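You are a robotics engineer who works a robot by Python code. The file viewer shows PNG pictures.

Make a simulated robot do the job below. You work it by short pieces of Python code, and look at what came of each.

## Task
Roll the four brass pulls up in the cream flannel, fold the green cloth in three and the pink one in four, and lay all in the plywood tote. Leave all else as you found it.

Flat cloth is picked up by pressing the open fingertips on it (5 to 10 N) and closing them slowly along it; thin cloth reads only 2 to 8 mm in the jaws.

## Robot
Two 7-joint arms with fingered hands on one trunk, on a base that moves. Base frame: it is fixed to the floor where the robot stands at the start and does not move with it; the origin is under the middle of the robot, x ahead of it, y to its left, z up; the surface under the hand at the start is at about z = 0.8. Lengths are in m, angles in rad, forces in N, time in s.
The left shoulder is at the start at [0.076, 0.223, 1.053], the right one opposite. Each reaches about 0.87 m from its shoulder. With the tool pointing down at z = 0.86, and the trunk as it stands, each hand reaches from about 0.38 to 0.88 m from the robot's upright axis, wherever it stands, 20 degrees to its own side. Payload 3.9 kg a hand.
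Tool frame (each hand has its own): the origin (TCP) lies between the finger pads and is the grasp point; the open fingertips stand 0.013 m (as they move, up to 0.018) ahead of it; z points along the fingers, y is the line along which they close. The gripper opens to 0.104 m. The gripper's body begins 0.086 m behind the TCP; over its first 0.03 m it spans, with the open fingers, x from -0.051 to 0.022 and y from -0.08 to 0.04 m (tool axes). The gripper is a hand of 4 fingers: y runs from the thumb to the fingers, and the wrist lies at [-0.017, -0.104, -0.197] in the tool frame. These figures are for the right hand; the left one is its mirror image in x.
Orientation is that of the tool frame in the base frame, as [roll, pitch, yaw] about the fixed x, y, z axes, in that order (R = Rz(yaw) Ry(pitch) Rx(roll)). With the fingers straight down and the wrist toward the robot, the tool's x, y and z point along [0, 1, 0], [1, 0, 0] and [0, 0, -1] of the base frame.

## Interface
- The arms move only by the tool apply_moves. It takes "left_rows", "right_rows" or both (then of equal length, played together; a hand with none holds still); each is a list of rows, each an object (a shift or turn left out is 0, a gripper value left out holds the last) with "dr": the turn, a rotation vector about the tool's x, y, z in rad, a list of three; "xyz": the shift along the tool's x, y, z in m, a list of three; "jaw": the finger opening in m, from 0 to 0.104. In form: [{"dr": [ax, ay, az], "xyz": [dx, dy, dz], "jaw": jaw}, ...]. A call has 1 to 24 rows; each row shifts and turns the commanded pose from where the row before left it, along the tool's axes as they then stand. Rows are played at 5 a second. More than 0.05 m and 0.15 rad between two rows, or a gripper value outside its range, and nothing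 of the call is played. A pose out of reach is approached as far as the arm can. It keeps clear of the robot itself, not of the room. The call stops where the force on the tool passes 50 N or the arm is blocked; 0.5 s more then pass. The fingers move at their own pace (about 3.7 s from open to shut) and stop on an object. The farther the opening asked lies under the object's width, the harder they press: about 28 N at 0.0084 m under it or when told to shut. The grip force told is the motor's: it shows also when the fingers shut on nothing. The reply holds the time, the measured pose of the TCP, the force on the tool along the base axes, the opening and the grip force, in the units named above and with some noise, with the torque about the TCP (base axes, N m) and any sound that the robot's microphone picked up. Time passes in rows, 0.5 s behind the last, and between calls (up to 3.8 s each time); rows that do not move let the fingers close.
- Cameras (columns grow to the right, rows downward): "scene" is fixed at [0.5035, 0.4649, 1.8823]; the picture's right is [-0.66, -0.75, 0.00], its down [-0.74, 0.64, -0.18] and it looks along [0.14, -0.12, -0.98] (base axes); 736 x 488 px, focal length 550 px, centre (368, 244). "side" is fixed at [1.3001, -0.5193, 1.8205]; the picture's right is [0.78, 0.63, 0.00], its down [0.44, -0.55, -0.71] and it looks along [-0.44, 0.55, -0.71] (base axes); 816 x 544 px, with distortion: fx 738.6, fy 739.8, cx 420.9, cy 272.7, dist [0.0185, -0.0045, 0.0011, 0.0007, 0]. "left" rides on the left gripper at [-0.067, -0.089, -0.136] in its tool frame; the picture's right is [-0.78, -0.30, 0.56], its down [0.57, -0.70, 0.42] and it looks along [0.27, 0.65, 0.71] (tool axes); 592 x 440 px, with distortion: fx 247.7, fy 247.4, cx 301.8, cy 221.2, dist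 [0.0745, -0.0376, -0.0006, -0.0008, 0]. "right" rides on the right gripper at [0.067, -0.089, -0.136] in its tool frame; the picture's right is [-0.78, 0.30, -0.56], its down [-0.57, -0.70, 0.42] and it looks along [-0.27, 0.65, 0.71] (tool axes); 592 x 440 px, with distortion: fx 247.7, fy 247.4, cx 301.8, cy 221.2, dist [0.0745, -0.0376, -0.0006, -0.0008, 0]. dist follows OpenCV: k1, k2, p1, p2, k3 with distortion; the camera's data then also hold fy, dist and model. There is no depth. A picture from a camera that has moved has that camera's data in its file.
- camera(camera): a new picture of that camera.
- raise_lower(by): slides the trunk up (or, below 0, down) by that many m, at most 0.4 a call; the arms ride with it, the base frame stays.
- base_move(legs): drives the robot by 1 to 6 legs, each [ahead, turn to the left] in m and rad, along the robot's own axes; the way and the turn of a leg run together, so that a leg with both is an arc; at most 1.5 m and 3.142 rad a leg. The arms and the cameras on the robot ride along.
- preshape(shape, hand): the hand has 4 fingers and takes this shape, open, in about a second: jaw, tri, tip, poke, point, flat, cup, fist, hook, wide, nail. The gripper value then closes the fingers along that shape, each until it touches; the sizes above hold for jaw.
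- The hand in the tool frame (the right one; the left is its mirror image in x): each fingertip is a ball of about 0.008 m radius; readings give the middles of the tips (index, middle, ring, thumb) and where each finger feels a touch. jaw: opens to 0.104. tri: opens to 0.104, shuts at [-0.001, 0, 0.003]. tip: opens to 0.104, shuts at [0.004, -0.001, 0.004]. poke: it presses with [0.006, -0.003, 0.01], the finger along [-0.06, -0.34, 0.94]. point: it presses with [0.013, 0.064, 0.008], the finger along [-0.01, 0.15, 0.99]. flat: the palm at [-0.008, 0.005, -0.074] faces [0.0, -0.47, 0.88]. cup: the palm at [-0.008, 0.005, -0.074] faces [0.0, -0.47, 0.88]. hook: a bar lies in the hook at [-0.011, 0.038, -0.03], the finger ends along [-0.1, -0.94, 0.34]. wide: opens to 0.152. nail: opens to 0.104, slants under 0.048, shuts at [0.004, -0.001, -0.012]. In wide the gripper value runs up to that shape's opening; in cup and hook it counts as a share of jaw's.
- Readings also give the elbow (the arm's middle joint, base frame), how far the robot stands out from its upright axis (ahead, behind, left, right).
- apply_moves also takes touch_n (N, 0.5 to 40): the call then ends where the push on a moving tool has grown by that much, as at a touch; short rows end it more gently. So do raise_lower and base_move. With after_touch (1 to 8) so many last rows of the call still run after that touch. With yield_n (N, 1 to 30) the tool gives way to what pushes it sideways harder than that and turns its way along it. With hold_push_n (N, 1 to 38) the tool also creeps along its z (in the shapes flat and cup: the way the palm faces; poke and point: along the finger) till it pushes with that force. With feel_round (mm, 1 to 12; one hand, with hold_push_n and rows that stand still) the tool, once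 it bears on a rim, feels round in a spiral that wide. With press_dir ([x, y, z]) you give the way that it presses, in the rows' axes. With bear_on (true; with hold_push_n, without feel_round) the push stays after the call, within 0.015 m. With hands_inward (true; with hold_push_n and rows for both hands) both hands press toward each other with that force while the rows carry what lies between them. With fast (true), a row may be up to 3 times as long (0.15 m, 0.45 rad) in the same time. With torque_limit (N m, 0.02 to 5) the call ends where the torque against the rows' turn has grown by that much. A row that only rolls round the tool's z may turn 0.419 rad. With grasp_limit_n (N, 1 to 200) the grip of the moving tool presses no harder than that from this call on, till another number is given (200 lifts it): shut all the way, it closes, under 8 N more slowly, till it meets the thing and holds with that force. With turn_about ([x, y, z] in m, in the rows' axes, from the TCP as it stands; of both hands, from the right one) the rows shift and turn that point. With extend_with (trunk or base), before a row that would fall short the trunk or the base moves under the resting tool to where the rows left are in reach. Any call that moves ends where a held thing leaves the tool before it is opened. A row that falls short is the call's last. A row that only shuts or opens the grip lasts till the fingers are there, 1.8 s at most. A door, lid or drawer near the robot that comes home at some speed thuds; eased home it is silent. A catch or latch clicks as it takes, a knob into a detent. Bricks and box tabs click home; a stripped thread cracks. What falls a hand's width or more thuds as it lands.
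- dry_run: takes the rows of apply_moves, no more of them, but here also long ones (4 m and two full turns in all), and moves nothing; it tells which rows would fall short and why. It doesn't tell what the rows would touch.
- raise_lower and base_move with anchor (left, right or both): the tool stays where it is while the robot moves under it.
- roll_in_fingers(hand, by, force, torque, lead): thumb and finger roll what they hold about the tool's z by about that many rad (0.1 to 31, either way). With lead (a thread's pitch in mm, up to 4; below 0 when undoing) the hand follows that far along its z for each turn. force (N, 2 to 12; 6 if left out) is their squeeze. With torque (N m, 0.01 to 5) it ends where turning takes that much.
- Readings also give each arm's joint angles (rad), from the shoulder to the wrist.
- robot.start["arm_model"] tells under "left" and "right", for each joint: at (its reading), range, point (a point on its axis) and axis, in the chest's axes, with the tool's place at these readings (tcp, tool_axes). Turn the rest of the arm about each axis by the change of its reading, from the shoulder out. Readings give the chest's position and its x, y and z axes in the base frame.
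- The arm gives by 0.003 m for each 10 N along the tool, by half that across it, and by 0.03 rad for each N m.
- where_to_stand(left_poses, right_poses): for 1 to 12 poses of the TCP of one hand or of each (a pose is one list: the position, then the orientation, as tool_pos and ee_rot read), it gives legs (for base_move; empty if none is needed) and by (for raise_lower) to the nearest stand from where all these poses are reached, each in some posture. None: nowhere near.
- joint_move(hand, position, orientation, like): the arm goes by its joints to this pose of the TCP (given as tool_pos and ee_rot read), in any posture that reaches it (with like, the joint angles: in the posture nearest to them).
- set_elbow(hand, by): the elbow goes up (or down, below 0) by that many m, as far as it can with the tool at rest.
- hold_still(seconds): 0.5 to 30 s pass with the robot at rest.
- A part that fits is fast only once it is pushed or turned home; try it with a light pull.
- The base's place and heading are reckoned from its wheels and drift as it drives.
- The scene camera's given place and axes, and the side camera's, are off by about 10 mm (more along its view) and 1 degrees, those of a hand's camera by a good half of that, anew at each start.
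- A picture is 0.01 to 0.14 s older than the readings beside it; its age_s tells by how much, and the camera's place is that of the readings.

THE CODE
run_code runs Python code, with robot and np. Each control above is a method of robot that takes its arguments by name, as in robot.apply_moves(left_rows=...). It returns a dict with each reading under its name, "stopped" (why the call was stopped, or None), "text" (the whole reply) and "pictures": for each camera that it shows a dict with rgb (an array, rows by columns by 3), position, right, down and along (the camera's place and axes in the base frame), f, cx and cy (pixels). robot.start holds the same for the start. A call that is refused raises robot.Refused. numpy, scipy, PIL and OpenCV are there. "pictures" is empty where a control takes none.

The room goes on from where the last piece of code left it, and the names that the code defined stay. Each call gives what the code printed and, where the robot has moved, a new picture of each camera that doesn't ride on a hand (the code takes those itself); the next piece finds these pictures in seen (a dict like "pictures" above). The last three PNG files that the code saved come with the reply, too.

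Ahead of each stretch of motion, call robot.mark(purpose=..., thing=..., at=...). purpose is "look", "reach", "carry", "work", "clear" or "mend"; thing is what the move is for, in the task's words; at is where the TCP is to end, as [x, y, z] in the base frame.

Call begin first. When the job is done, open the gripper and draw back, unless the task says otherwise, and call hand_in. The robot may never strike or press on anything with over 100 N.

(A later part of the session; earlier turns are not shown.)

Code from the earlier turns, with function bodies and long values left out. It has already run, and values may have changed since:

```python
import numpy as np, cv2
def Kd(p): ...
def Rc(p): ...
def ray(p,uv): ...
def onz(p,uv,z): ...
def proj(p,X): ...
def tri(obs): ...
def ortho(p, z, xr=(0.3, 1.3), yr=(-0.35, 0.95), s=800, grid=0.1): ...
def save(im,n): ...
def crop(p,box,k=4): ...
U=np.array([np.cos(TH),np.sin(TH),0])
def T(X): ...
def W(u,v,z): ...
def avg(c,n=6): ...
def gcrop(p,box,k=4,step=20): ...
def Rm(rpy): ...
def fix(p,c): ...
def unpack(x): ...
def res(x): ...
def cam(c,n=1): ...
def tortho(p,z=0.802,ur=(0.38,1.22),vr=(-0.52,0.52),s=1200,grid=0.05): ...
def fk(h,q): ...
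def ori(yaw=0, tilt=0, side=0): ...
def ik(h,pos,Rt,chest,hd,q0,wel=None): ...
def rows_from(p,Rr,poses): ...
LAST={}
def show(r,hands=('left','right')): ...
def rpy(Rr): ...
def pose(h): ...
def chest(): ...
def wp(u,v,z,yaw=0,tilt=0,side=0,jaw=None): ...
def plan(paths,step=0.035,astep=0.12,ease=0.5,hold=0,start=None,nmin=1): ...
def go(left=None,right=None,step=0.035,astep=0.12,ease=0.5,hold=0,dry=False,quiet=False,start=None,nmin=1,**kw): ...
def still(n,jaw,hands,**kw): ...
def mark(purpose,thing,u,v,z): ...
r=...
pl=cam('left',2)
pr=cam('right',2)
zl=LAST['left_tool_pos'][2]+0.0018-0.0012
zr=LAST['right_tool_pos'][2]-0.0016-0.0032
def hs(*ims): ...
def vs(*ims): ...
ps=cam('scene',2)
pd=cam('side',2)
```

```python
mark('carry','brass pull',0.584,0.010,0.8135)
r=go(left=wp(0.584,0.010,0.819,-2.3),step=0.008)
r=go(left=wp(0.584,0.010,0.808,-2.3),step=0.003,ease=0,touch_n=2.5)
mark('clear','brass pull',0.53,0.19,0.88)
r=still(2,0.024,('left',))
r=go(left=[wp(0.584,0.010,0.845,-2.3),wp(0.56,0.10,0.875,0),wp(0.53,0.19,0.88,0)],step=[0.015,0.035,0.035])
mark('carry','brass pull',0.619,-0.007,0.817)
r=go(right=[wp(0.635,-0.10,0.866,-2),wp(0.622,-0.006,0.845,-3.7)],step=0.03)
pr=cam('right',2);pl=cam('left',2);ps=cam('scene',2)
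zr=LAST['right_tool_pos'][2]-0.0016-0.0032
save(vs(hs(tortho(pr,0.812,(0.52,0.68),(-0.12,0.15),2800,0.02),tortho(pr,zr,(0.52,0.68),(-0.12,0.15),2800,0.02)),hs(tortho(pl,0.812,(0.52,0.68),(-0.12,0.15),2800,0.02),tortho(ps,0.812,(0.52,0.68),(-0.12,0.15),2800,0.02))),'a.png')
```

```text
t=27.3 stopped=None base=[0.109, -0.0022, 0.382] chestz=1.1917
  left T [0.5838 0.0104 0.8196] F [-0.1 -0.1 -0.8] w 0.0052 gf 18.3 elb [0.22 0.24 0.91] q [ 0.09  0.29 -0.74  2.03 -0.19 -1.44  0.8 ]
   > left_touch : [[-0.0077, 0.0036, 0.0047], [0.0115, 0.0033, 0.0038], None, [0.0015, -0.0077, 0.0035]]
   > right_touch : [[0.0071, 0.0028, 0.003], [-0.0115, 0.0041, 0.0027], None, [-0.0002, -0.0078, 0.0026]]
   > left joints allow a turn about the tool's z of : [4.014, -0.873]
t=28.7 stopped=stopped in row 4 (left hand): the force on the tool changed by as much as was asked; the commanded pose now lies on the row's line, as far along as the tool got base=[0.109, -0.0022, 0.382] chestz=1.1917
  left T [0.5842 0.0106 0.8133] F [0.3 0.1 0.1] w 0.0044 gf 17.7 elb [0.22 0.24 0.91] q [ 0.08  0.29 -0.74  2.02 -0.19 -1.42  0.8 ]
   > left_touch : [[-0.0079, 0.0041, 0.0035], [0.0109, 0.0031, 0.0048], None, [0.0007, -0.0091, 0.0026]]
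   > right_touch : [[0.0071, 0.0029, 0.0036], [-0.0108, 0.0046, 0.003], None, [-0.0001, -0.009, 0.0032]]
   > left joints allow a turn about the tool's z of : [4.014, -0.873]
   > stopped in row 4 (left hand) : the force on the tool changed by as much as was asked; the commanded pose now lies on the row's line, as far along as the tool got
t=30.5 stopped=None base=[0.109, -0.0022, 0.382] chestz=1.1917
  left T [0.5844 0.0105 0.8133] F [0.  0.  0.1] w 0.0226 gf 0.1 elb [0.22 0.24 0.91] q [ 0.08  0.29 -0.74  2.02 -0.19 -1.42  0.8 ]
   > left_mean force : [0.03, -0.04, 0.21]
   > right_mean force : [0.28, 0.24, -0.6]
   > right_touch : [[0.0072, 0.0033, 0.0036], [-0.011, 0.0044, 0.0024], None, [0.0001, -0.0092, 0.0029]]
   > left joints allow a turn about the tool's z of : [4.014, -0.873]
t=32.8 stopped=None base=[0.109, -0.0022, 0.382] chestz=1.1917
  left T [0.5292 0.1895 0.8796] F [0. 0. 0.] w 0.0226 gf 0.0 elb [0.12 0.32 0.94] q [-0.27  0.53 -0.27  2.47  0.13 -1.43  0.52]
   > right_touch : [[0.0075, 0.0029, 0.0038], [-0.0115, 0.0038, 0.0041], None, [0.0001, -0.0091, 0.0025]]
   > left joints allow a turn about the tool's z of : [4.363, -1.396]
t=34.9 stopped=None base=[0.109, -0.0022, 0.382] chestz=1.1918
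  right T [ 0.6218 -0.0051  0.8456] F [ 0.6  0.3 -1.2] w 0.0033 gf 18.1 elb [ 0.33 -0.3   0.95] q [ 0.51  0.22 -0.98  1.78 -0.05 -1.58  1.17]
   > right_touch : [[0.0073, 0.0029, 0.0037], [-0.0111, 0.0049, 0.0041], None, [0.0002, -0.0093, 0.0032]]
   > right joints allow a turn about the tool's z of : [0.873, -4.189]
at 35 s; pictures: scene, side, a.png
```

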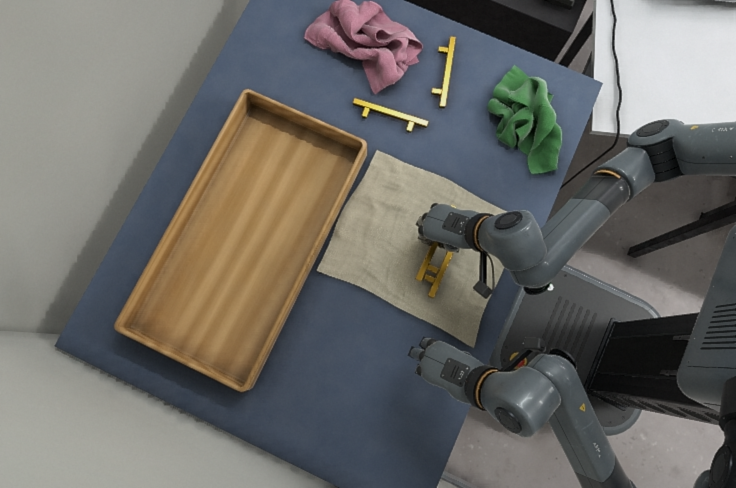

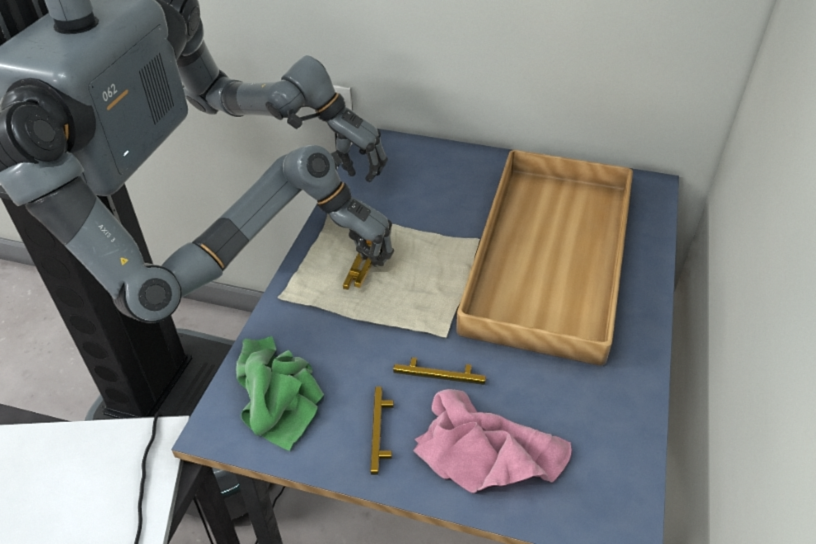

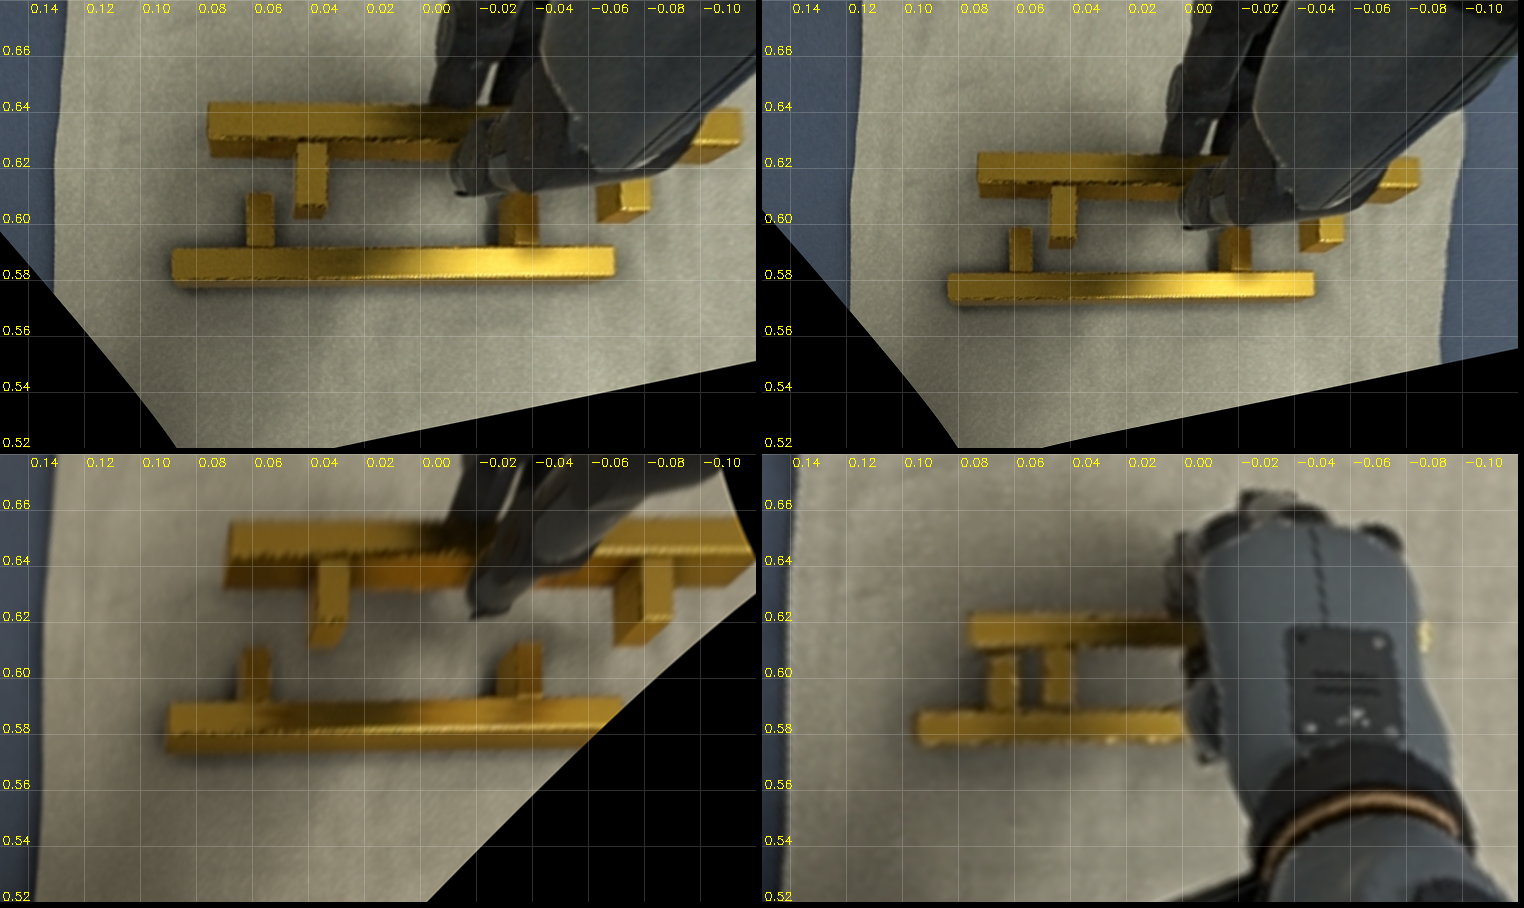

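```python
def show(r,hands=('left','right'),touch=False):
    LAST.update({k:v for k,v in r.items() if k not in('pictures','text')})
    print('t=%s stop=%s'%(r.get('time'),(r.get('stopped') or '')[:90]))
    for h in hands:
        if h+'_tool_pos' not in r: continue
        f=np.array(r.get(h+'_mean force',r[h+'_wrist_force']))
        tc=r.get(h+'_touch'); 
        print(' ',h,'T',T(r[h+'_tool_pos']),'F',T(f).round(1),'w',r[h+'_grip_width'],'gf',r[h+'_finger_force'],'elb',T(r[h+'_elbow']).round(2),'touch',(tc if touch else None if tc is None else ''.join('-' if t is None else 'x' for t in tc)))
    known=('_tool_pos','_ee_rot','_wrist_force','_wrist_torque','_grip_width','_finger_force','_shape','_fingertips','_joint angles','_elbow','_touch','_mean force',"tool's z of")
    for k,v in r.items():
        if k in('pictures','text','time','stopped','robot x, y, heading','chest position','chest axes','stands out','trunk travel left (down, up)') or k.endswith(known) or k.startswith('stopped in'): continue
        print('   >',k,':',v)
    return r
mark('carry','brass pull',0.6215,-0.006,0.817)
r=go(right=wp(0.6215,-0.006,0.823,-3.3),step=0.01)
r=go(right=wp(0.6215,-0.006,0.812,-3.3),step=0.003,ease=0,touch_n=2.5)
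mark('clear','brass pull',0.62,-0.02,0.86)
r=still(2,0.014,('right',))
mark('reach','brass pull',0.743,-0.352,0.815)
r=go(right=[wp(0.6215,-0.006,0.845,-3.3),wp(0.68,-0.17,0.885,6,jaw=0.036),wp(0.743,-0.352,0.85,16)],step=[0.012,0.04,0.04])
pr=cam('right',2);pl=cam('left',2);ps=cam('scene',2)
save(hs(tortho(pr,0.81,(0.65,0.92),(-0.46,-0.16),2400,0.02),vs(tortho(pl,0.812,(0.54,0.66),(-0.12,0.15),2800,0.02),tortho(ps,0.812,(0.54,0.66),(-0.12,0.15),2800,0.02))),'a.png')
```

```text
t=35.9 stop=
  right T [ 0.6215 -0.0064  0.8235] F [ 0.3 -0.1  2.8] w 0.0033 gf 18.1 elb [ 0.33 -0.3   0.95] touch xx-x
t=36.9 stop=stopped in row 3 (right hand): the force on the tool changed by as much as was asked; the 
  right T [ 0.6215 -0.006   0.8238] F [ 0.3 -0.2  1.1] w 0.0033 gf 17.8 elb [ 0.33 -0.3   0.95] touch xx-x
t=38.6 stop=
  right T [ 0.622  -0.0065  0.8229] F [ 0.4 -0.1  0.5] w 0.0118 gf 0.1 elb [ 0.32 -0.3   0.95] touch None
t=42.2 stop=
  right T [ 0.7408 -0.3535  0.8491] F [0.1 0.1 0. ] w 0.0326 gf 0.0 elb [ 0.3  -0.46  1.02] touch None
at 42 s; pictures: scene, side, a.png
```

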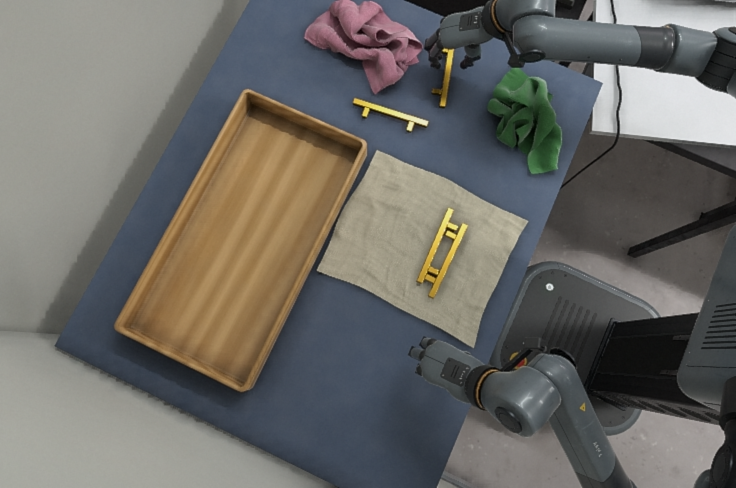

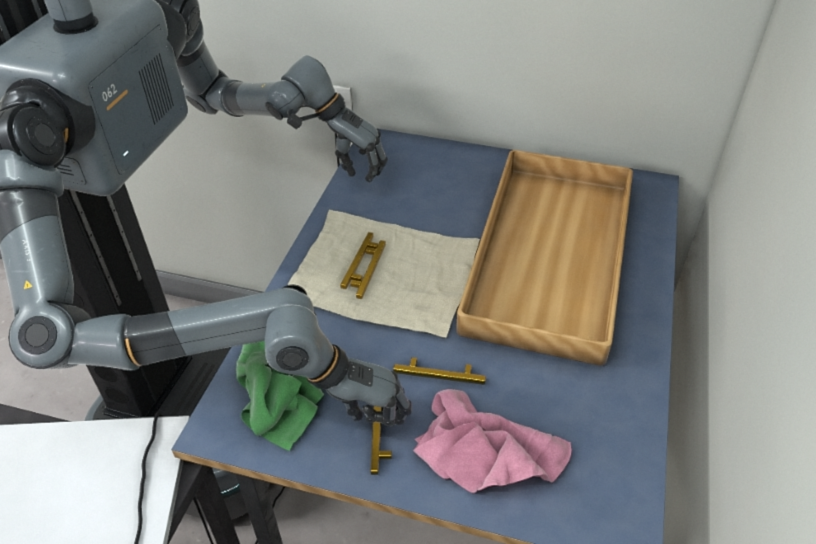

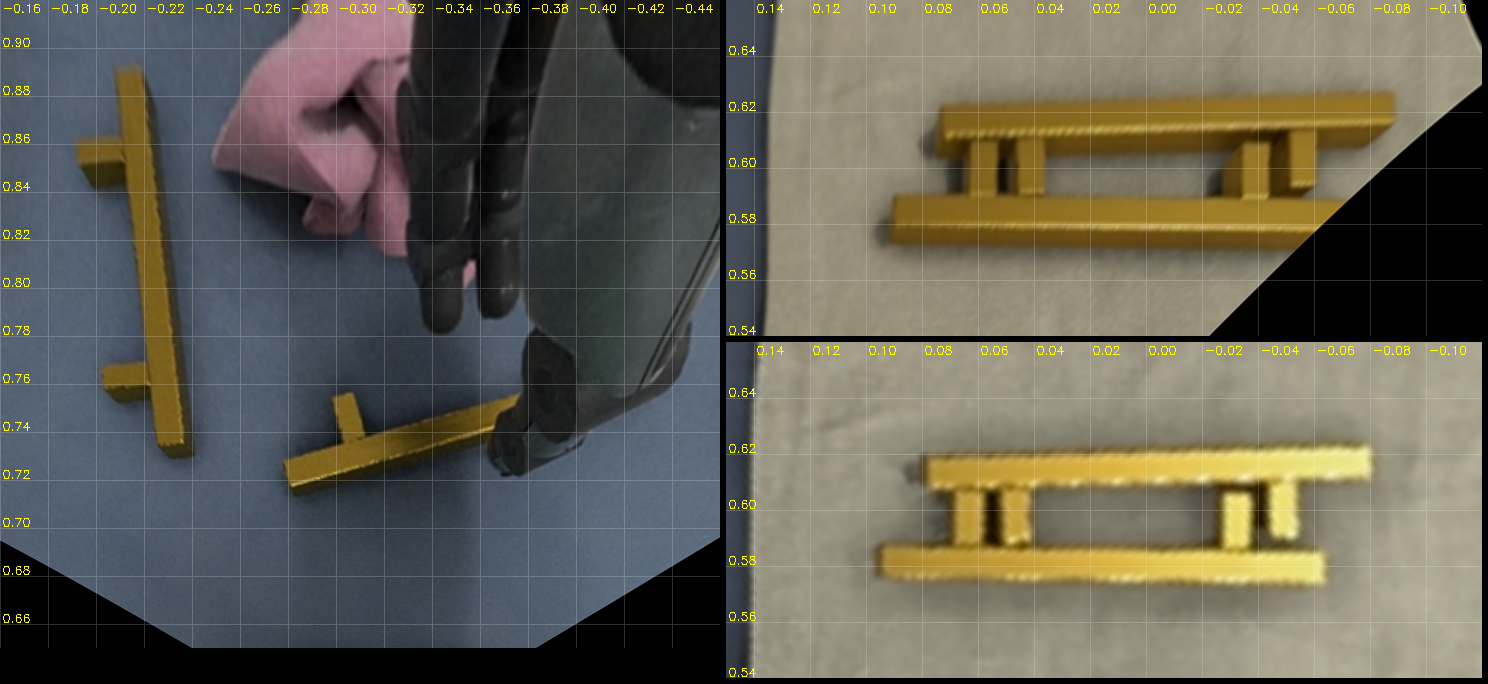

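```python
r=go(right=wp(0.7455,-0.3545,0.823,12.5),step=0.012)
r=go(right=wp(0.7455,-0.3545,0.808,12.5),step=0.003,ease=0,touch_n=2.5)
zp=LAST['right_tool_pos'][2]
r=still(2,0.0,('right',)); print(r['right_touch'])
mark('carry','brass pull',0.587,0.012,0.828)
r=go(right=[wp(0.745,-0.3545,0.845,12.5),wp(0.67,-0.19,0.885,5),wp(0.590,0.0,0.865,-3),wp(0.587,0.012,0.846,-3.5)],step=[0.012,0.04,0.035,0.015])
pr=cam('right',2);pl=cam('left',2)
zr=LAST['right_tool_pos'][2]-0.0016-0.0032
save(vs(hs(tortho(pr,0.812,(0.52,0.68),(-0.12,0.15),2800,0.02),tortho(pr,zr,(0.52,0.68),(-0.12,0.15),2800,0.02)),hs(tortho(pl,0.812,(0.52,0.68),(-0.12,0.15),2800,0.02),tortho(pl,zr,(0.52,0.68),(-0.12,0.15),2800,0.02))),'a.png')
```

```text
t=43.3 stop=
  right T [ 0.7459 -0.3539  0.8229] F [ 0.1 -0.   0. ] w 0.0326 gf 0.0 elb [ 0.3  -0.45  1.01] touch None
t=44.8 stop=stopped in row 5 (right hand): the force on the tool changed by as much as was asked; the 
  right T [ 0.7458 -0.3544  0.8153] F [ 0.5 -0.4 -0.3] w 0.037 gf 0.0 elb [ 0.3  -0.45  1.  ] touch None
t=47.0 stop=
  right T [ 0.7458 -0.3544  0.8156] F [-0.  -0.2  1. ] w 0.0033 gf 17.7 elb [ 0.3  -0.45  1.  ] touch xx-x
[[0.0077, 0.0049, 0.0041], [-0.0109, 0.004, 0.0043], None, [0.0001, -0.0081, 0.0042]]
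t=51.4 stop=
  right T [0.5886 0.013  0.8458] F [ 0.2  0.  -0.8] w 0.003 gf 18.3 elb [ 0.33 -0.3   0.95] touch xx-x
at 51 s; pictures: scene, side, a.png
```

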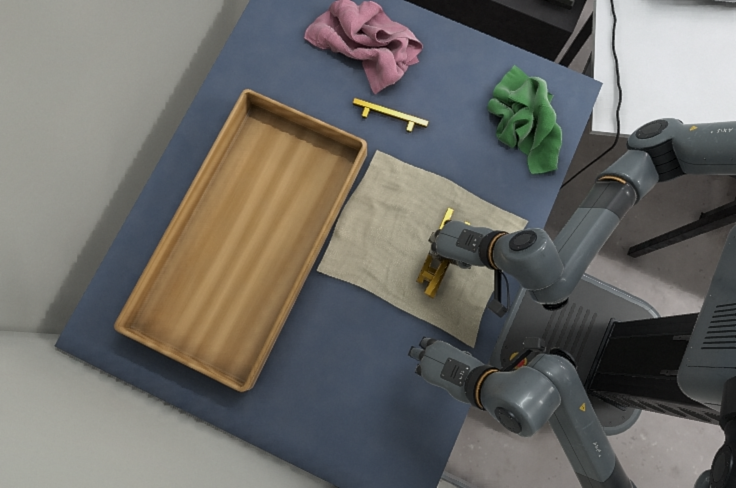

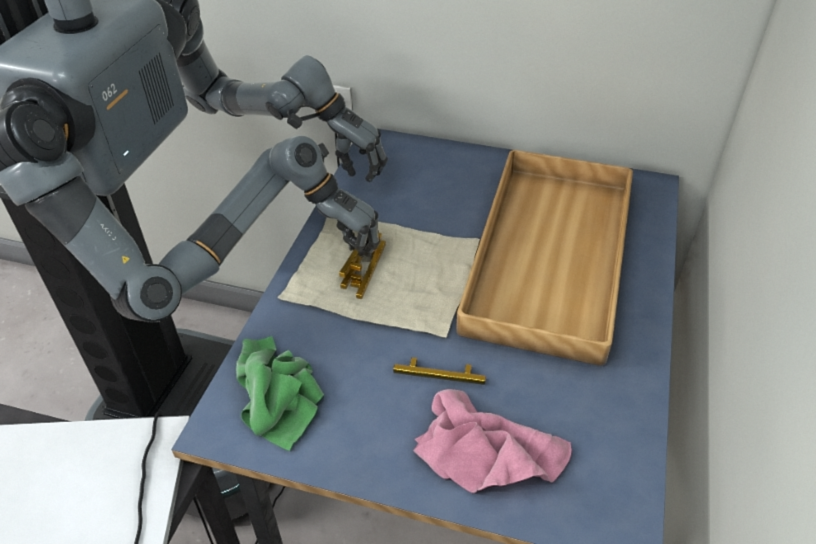

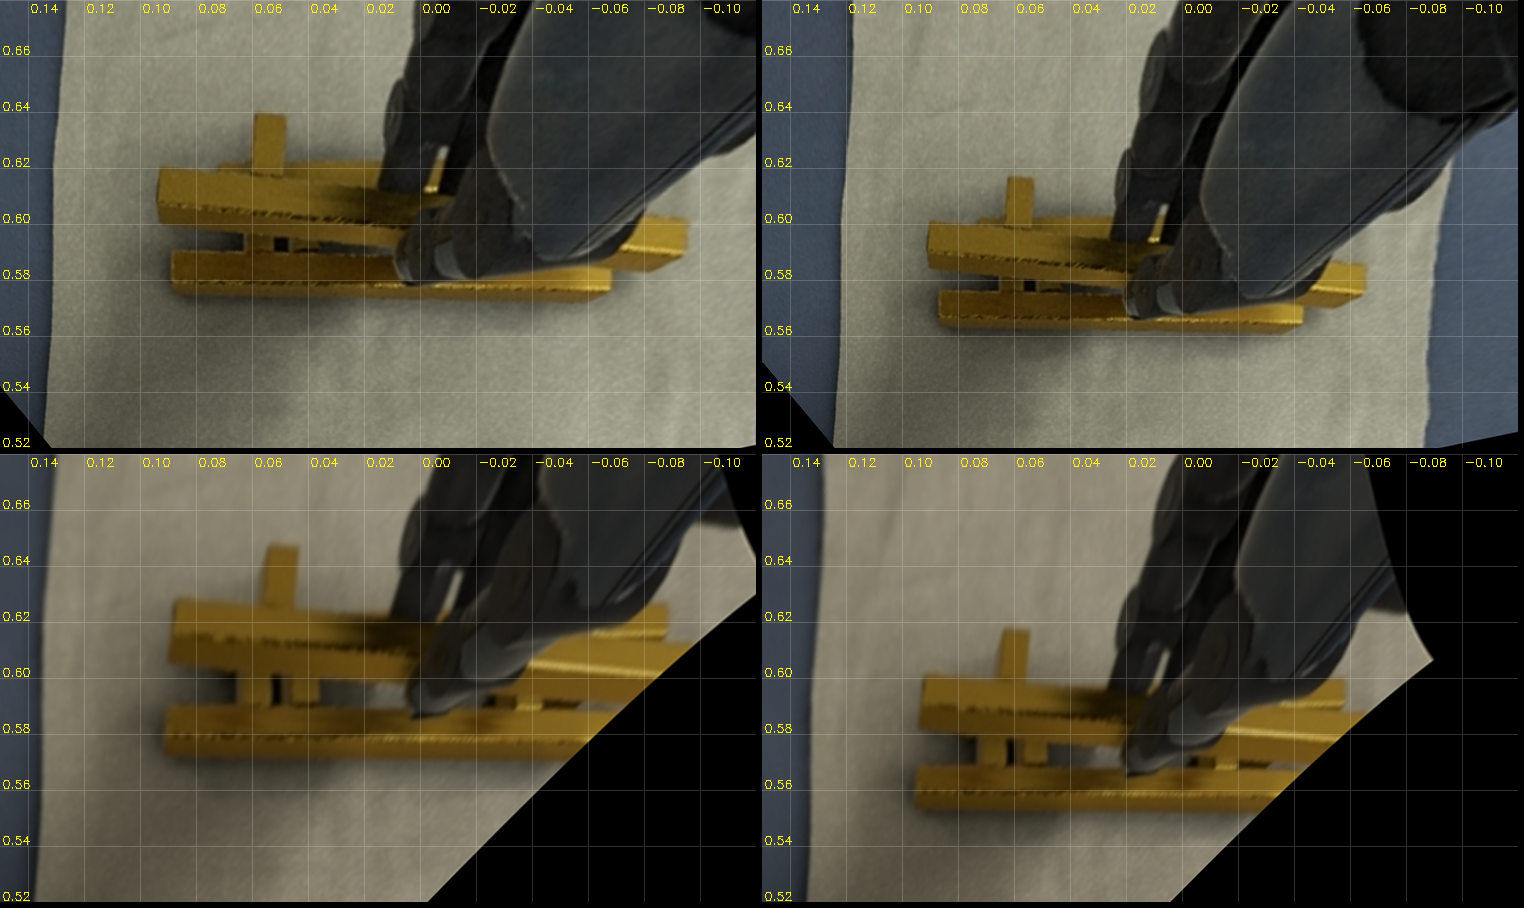

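```python
r=go(right=wp(0.5848,0.011,0.836,0.8),step=0.008)
r=go(right=wp(0.5848,0.011,0.822,0.8),step=0.002,ease=0,touch_n=2.0)
pr=cam('right',2); a=tortho(pr,0.823,(0.52,0.68),(-0.12,0.15),2800,0.02)
save(hs(a,crop(pr,(130,150,420,380),2.5)),'a.png')
r=go(right=wp(0.815,-0.2225,0.815,-83.5),dry=True)
```

```text
t=52.1 stop=
  right T [0.5841 0.0105 0.8367] F [ 0.2 -0.3 -0.9] w 0.003 gf 18.0 elb [ 0.33 -0.31  0.95] touch xx-x
t=54.0 stop=stopped in row 7 (right hand): the force on the tool changed by as much as was asked; the 
  right T [0.5847 0.0118 0.8287] F [ 0.6 -0.2  0.1] w 0.003 gf 17.4 elb [ 0.33 -0.31  0.95] touch xx-x
DRY 15 rows: right hand would fall short: row 15 (row 15: the arm is stretched; short by 0.009 m and 0.035 rad; the last pose is in reach with the trunk moved by -0.05 m; with extend_with the robot looks for a place from which the rows are in reach)
right fingertips at the last pose, as now bent (base frame): [[0.85, 0.105, 0.809], [0.833, 0.096, 0.81], [0.81, 0.099, 0.878], [0.832, 0.121, 0.811]]
at 54 s; pictures: scene, side, a.png
```

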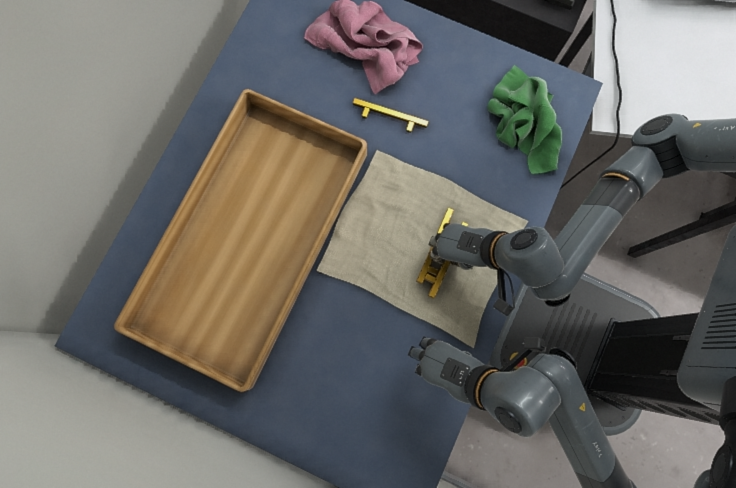

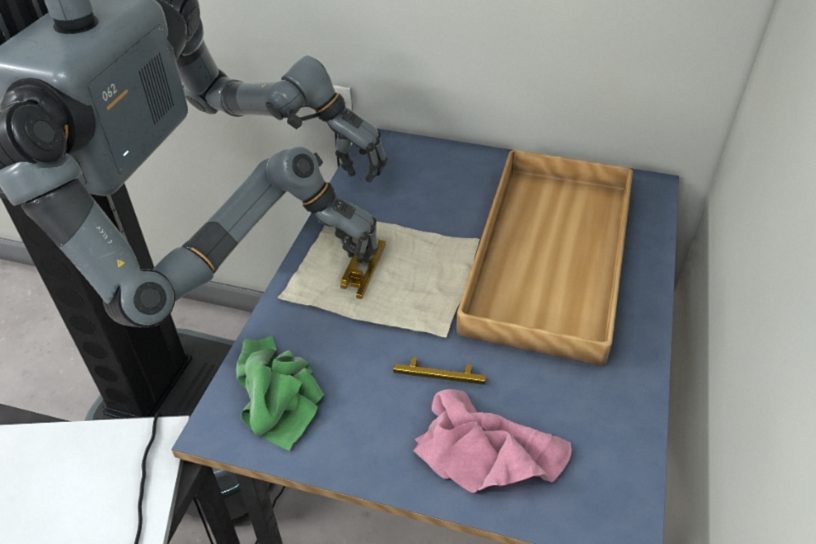

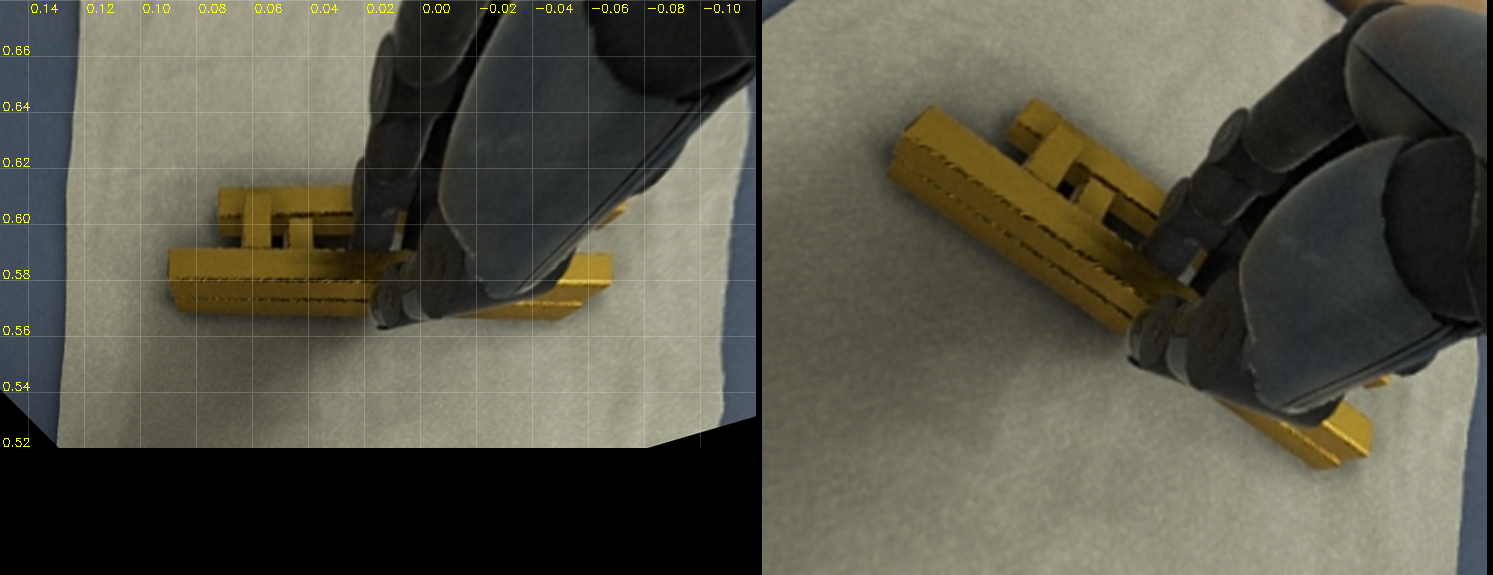

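```python
print(ori(-83.5,0,6)[:,2]@U)
for du,tl,sd_ in [(0,0,5),(0,0,-5),(-0.006,0,-5),(-0.006,0,5),(-0.006,-6,0),(-0.006,-4,-4)]:
    print(du,tl,sd_); r=robot.dry_run(right_rows=rows_from(*pose('right'),[wp(0.68,-0.1,0.89,-35),wp(0.813+du,-0.2225,0.86,-83.5,tl,sd_),wp(0.813+du,-0.2225,0.812,-83.5,tl,sd_)])); print(r['text'].split('\n')[0][:150])
```

```text
0.10385653921986447
0 0 5
every row is in reach
0 0 -5
right hand would fall short: row 2, 3 (row 2: the arm is stretched; short by 0.009 m and 0.035 rad; the last pose is in reach with the trunk moved by 
-0.006 0 -5
right hand would fall short: row 3 (row 3: the arm is stretched; short by 0.037 m and 0.0 rad; the last pose is in reach with the trunk moved by -0.05
-0.006 0 5
every row is in reach
-0.006 -6 0
every row is in reach
-0.006 -4 -4
right hand would fall short: row 3 (row 3: the arm is stretched; short by 0.02 m and 0.0 rad; the last pose is in reach with the trunk moved by -0.05
at 54 s; pictures: scene, side
```

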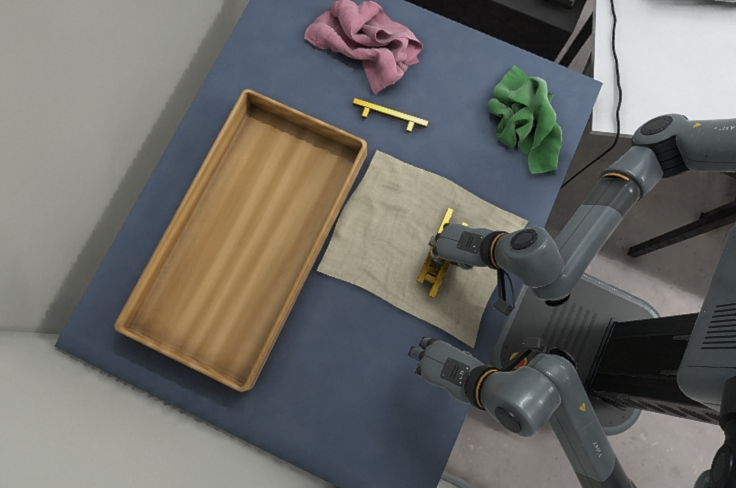

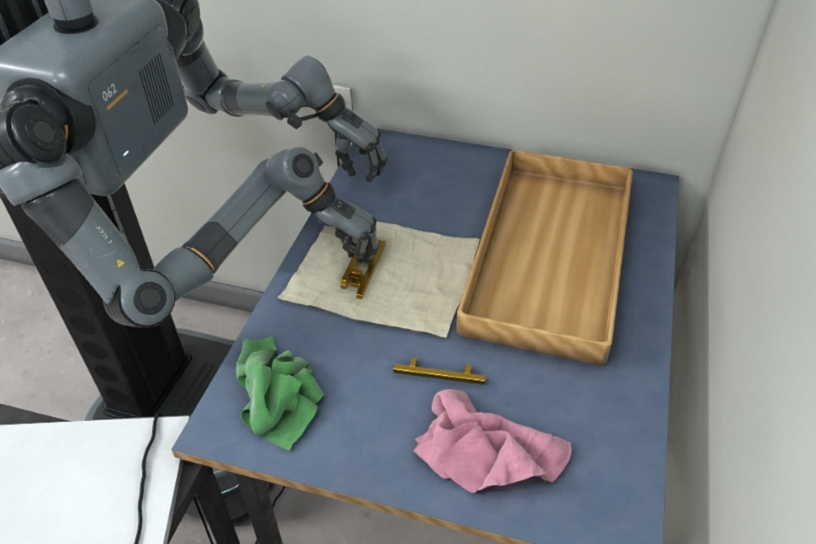

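```python
mark('clear','brass pull',0.585,0.012,0.86)
r=still(2,0.02,('right',))
mark('reach','brass pull',0.809,-0.2235,0.815)
r=go(right=[wp(0.5847,0.0118,0.855,0.8),wp(0.70,-0.12,0.895,-42,0,2,jaw=0.034),wp(0.809,-0.224,0.845,-84,0,5)],step=[0.012,0.04,0.04])
pr=cam('right',2);pl=cam('left',2);ps=cam('scene',2)
save(hs(tortho(pr,0.81,(0.68,0.94),(-0.34,-0.1),2400,0.02),vs(tortho(pl,0.823,(0.54,0.66),(-0.12,0.15),2800,0.02),tortho(ps,0.818,(0.54,0.66),(-0.12,0.15),2800,0.02))),'a.png')
```

```text
t=55.5 stop=
  right T [0.5849 0.0118 0.8285] F [ 0.3 -0.1 -0. ] w 0.0211 gf 0.0 elb [ 0.33 -0.31  0.95] touch None
t=59.5 stop=
  right T [ 0.8099 -0.2244  0.8435] F [-0.1  0.3  0.3] w 0.0337 gf 0.1 elb [ 0.43 -0.23  1.06] touch None
at 59 s; pictures: scene, side, a.png
```

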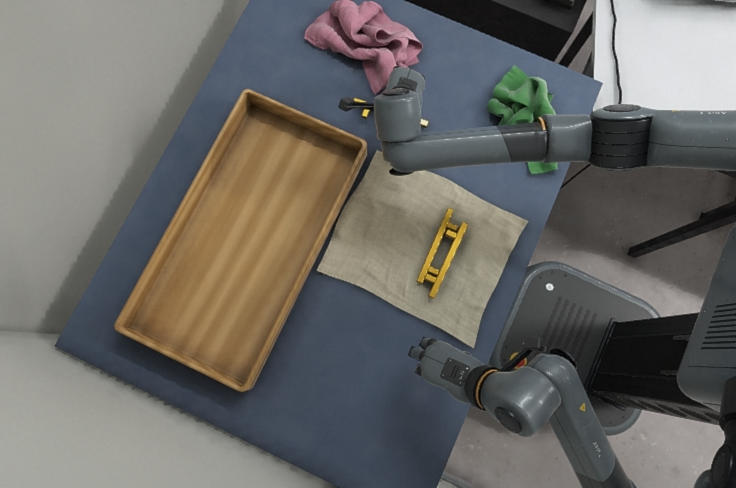

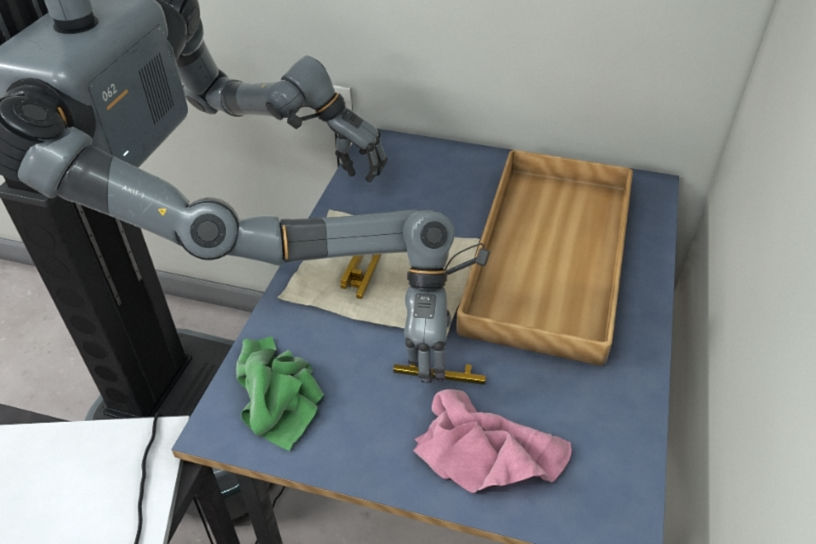

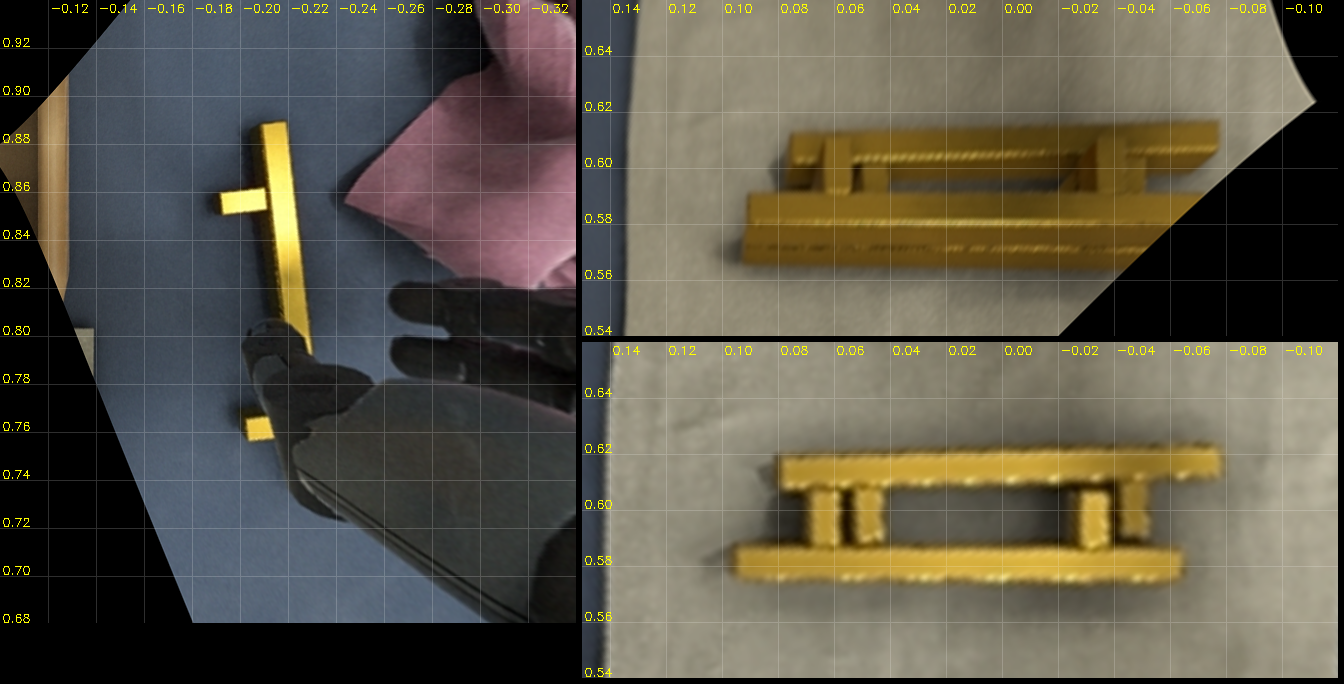

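```python
r=go(right=wp(0.808,-0.225,0.823,-84,0,5),step=0.012)
r=go(right=wp(0.808,-0.225,0.807,-84,0,5),step=0.003,ease=0,touch_n=2.5)
zp=LAST['right_tool_pos'][2]
r=still(2,0.0,('right',)); print(r['right_touch'])
mark('carry','brass pull',0.622,-0.010,0.829)
r=go(right=[wp(0.808,-0.225,0.842,-84,0,5),wp(0.72,-0.14,0.90,-45,0,5),wp(0.63,-0.02,0.87,-3,0,5),wp(0.622,-0.011,0.848,0,0,5)],step=[0.012,0.04,0.035,0.015])
pr=cam('right',2);pl=cam('left',2)
zr=LAST['right_tool_pos'][2]-0.0016-0.0032
save(vs(hs(tortho(pr,0.823,(0.52,0.68),(-0.12,0.15),2800,0.02),tortho(pr,zr,(0.52,0.68),(-0.12,0.15),2800,0.02)),hs(tortho(pl,0.823,(0.52,0.68),(-0.12,0.15),2800,0.02),tortho(pl,zr,(0.52,0.68),(-0.12,0.15),2800,0.02))),'a.png')
```

```text
t=60.2 stop=
  right T [ 0.8081 -0.2243  0.8227] F [-0.4 -0.1 -0.3] w 0.0337 gf 0.1 elb [ 0.43 -0.22  1.05] touch None
t=61.7 stop=stopped in row 5 (right hand): the force on the tool changed by as much as was asked; the 
  right T [ 0.808  -0.2245  0.8156] F [-0.5 -0.2  0.3] w 0.034 gf 0.1 elb [ 0.43 -0.22  1.05] touch None
t=64.0 stop=
  right T [ 0.8079 -0.2244  0.8158] F [-0.5 -0.2  0.2] w 0.0044 gf 17.9 elb [ 0.43 -0.22  1.05] touch xx-x
[[0.0074, 0.0032, 0.0041], [-0.0108, 0.0034, 0.0037], None, [0.0, -0.0097, 0.0032]]
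t=68.0 stop=
  right T [ 0.6221 -0.0106  0.8475] F [-0.1  0.4 -0.7] w 0.0044 gf 18.0 elb [ 0.32 -0.32  0.95] touch xx-x
at 68 s; pictures: scene, side, a.png
```

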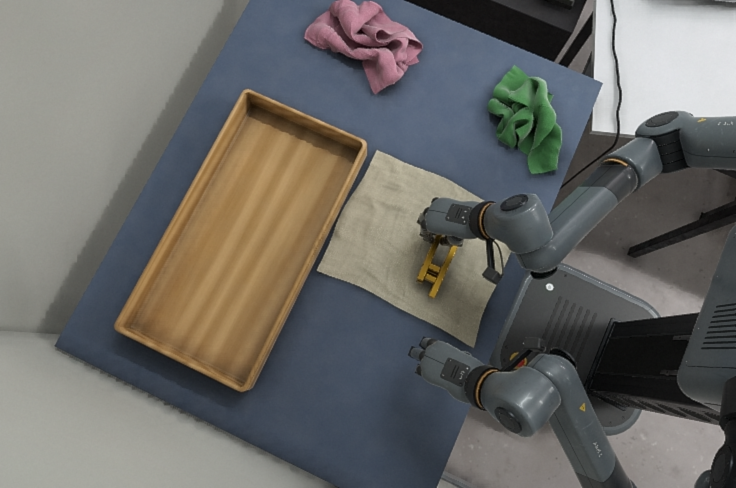

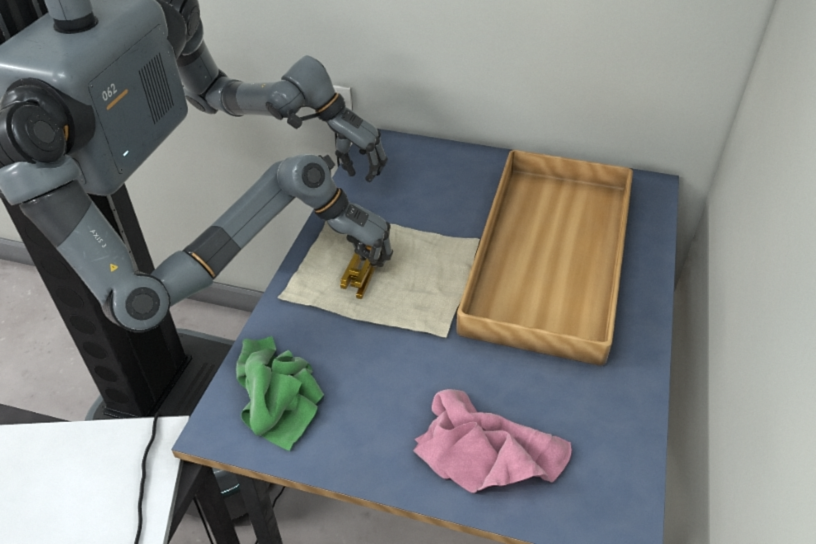

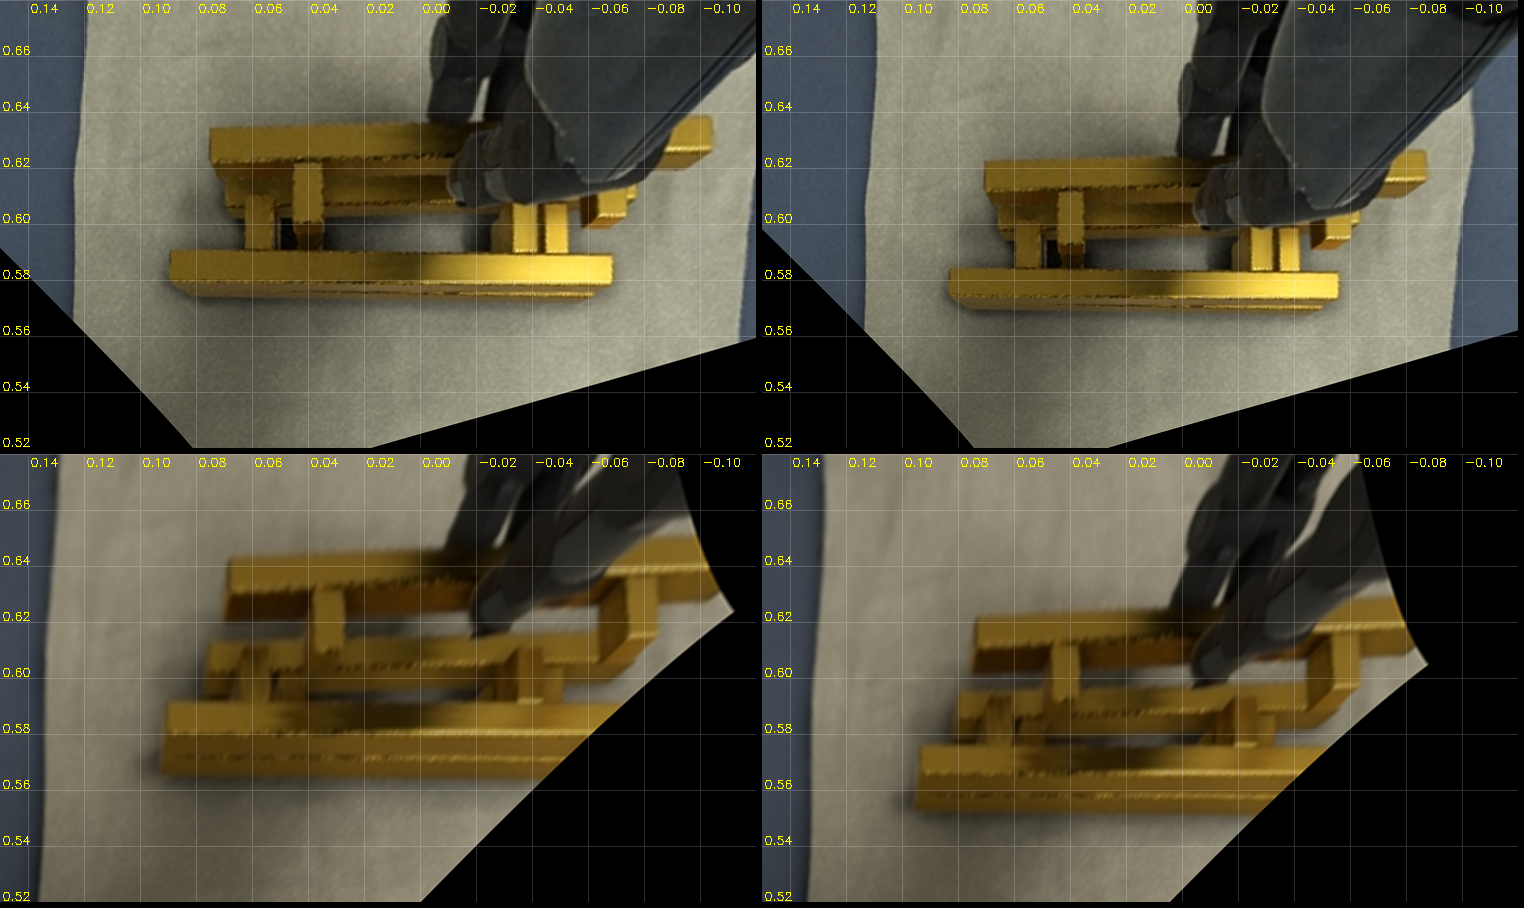

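```python
r=go(right=wp(0.6238,-0.011,0.839,0,0,5),step=0.008)
r=go(right=wp(0.6238,-0.011,0.823,0,0,5),step=0.002,ease=0,touch_n=2.0)
pr=cam('right',2);pl=cam('left',2)
save(hs(tortho(pr,0.823,(0.52,0.68),(-0.12,0.15),2800,0.02),crop(pl,(330,130,592,330),3)),'a.png')
```

```text
t=68.8 stop=
  right T [ 0.6238 -0.012   0.8384] F [ 0.2 -0.1 -1.2] w 0.0044 gf 17.3 elb [ 0.32 -0.32  0.95] touch xx-x
t=70.6 stop=stopped in row 7 (right hand): the force on the tool changed by as much as was asked; the 
  right T [ 0.6243 -0.011   0.8295] F [ 0.1 -0.1 -0.6] w 0.0044 gf 17.7 elb [ 0.32 -0.32  0.95] touch xx-x
at 71 s; pictures: scene, side, a.png
```

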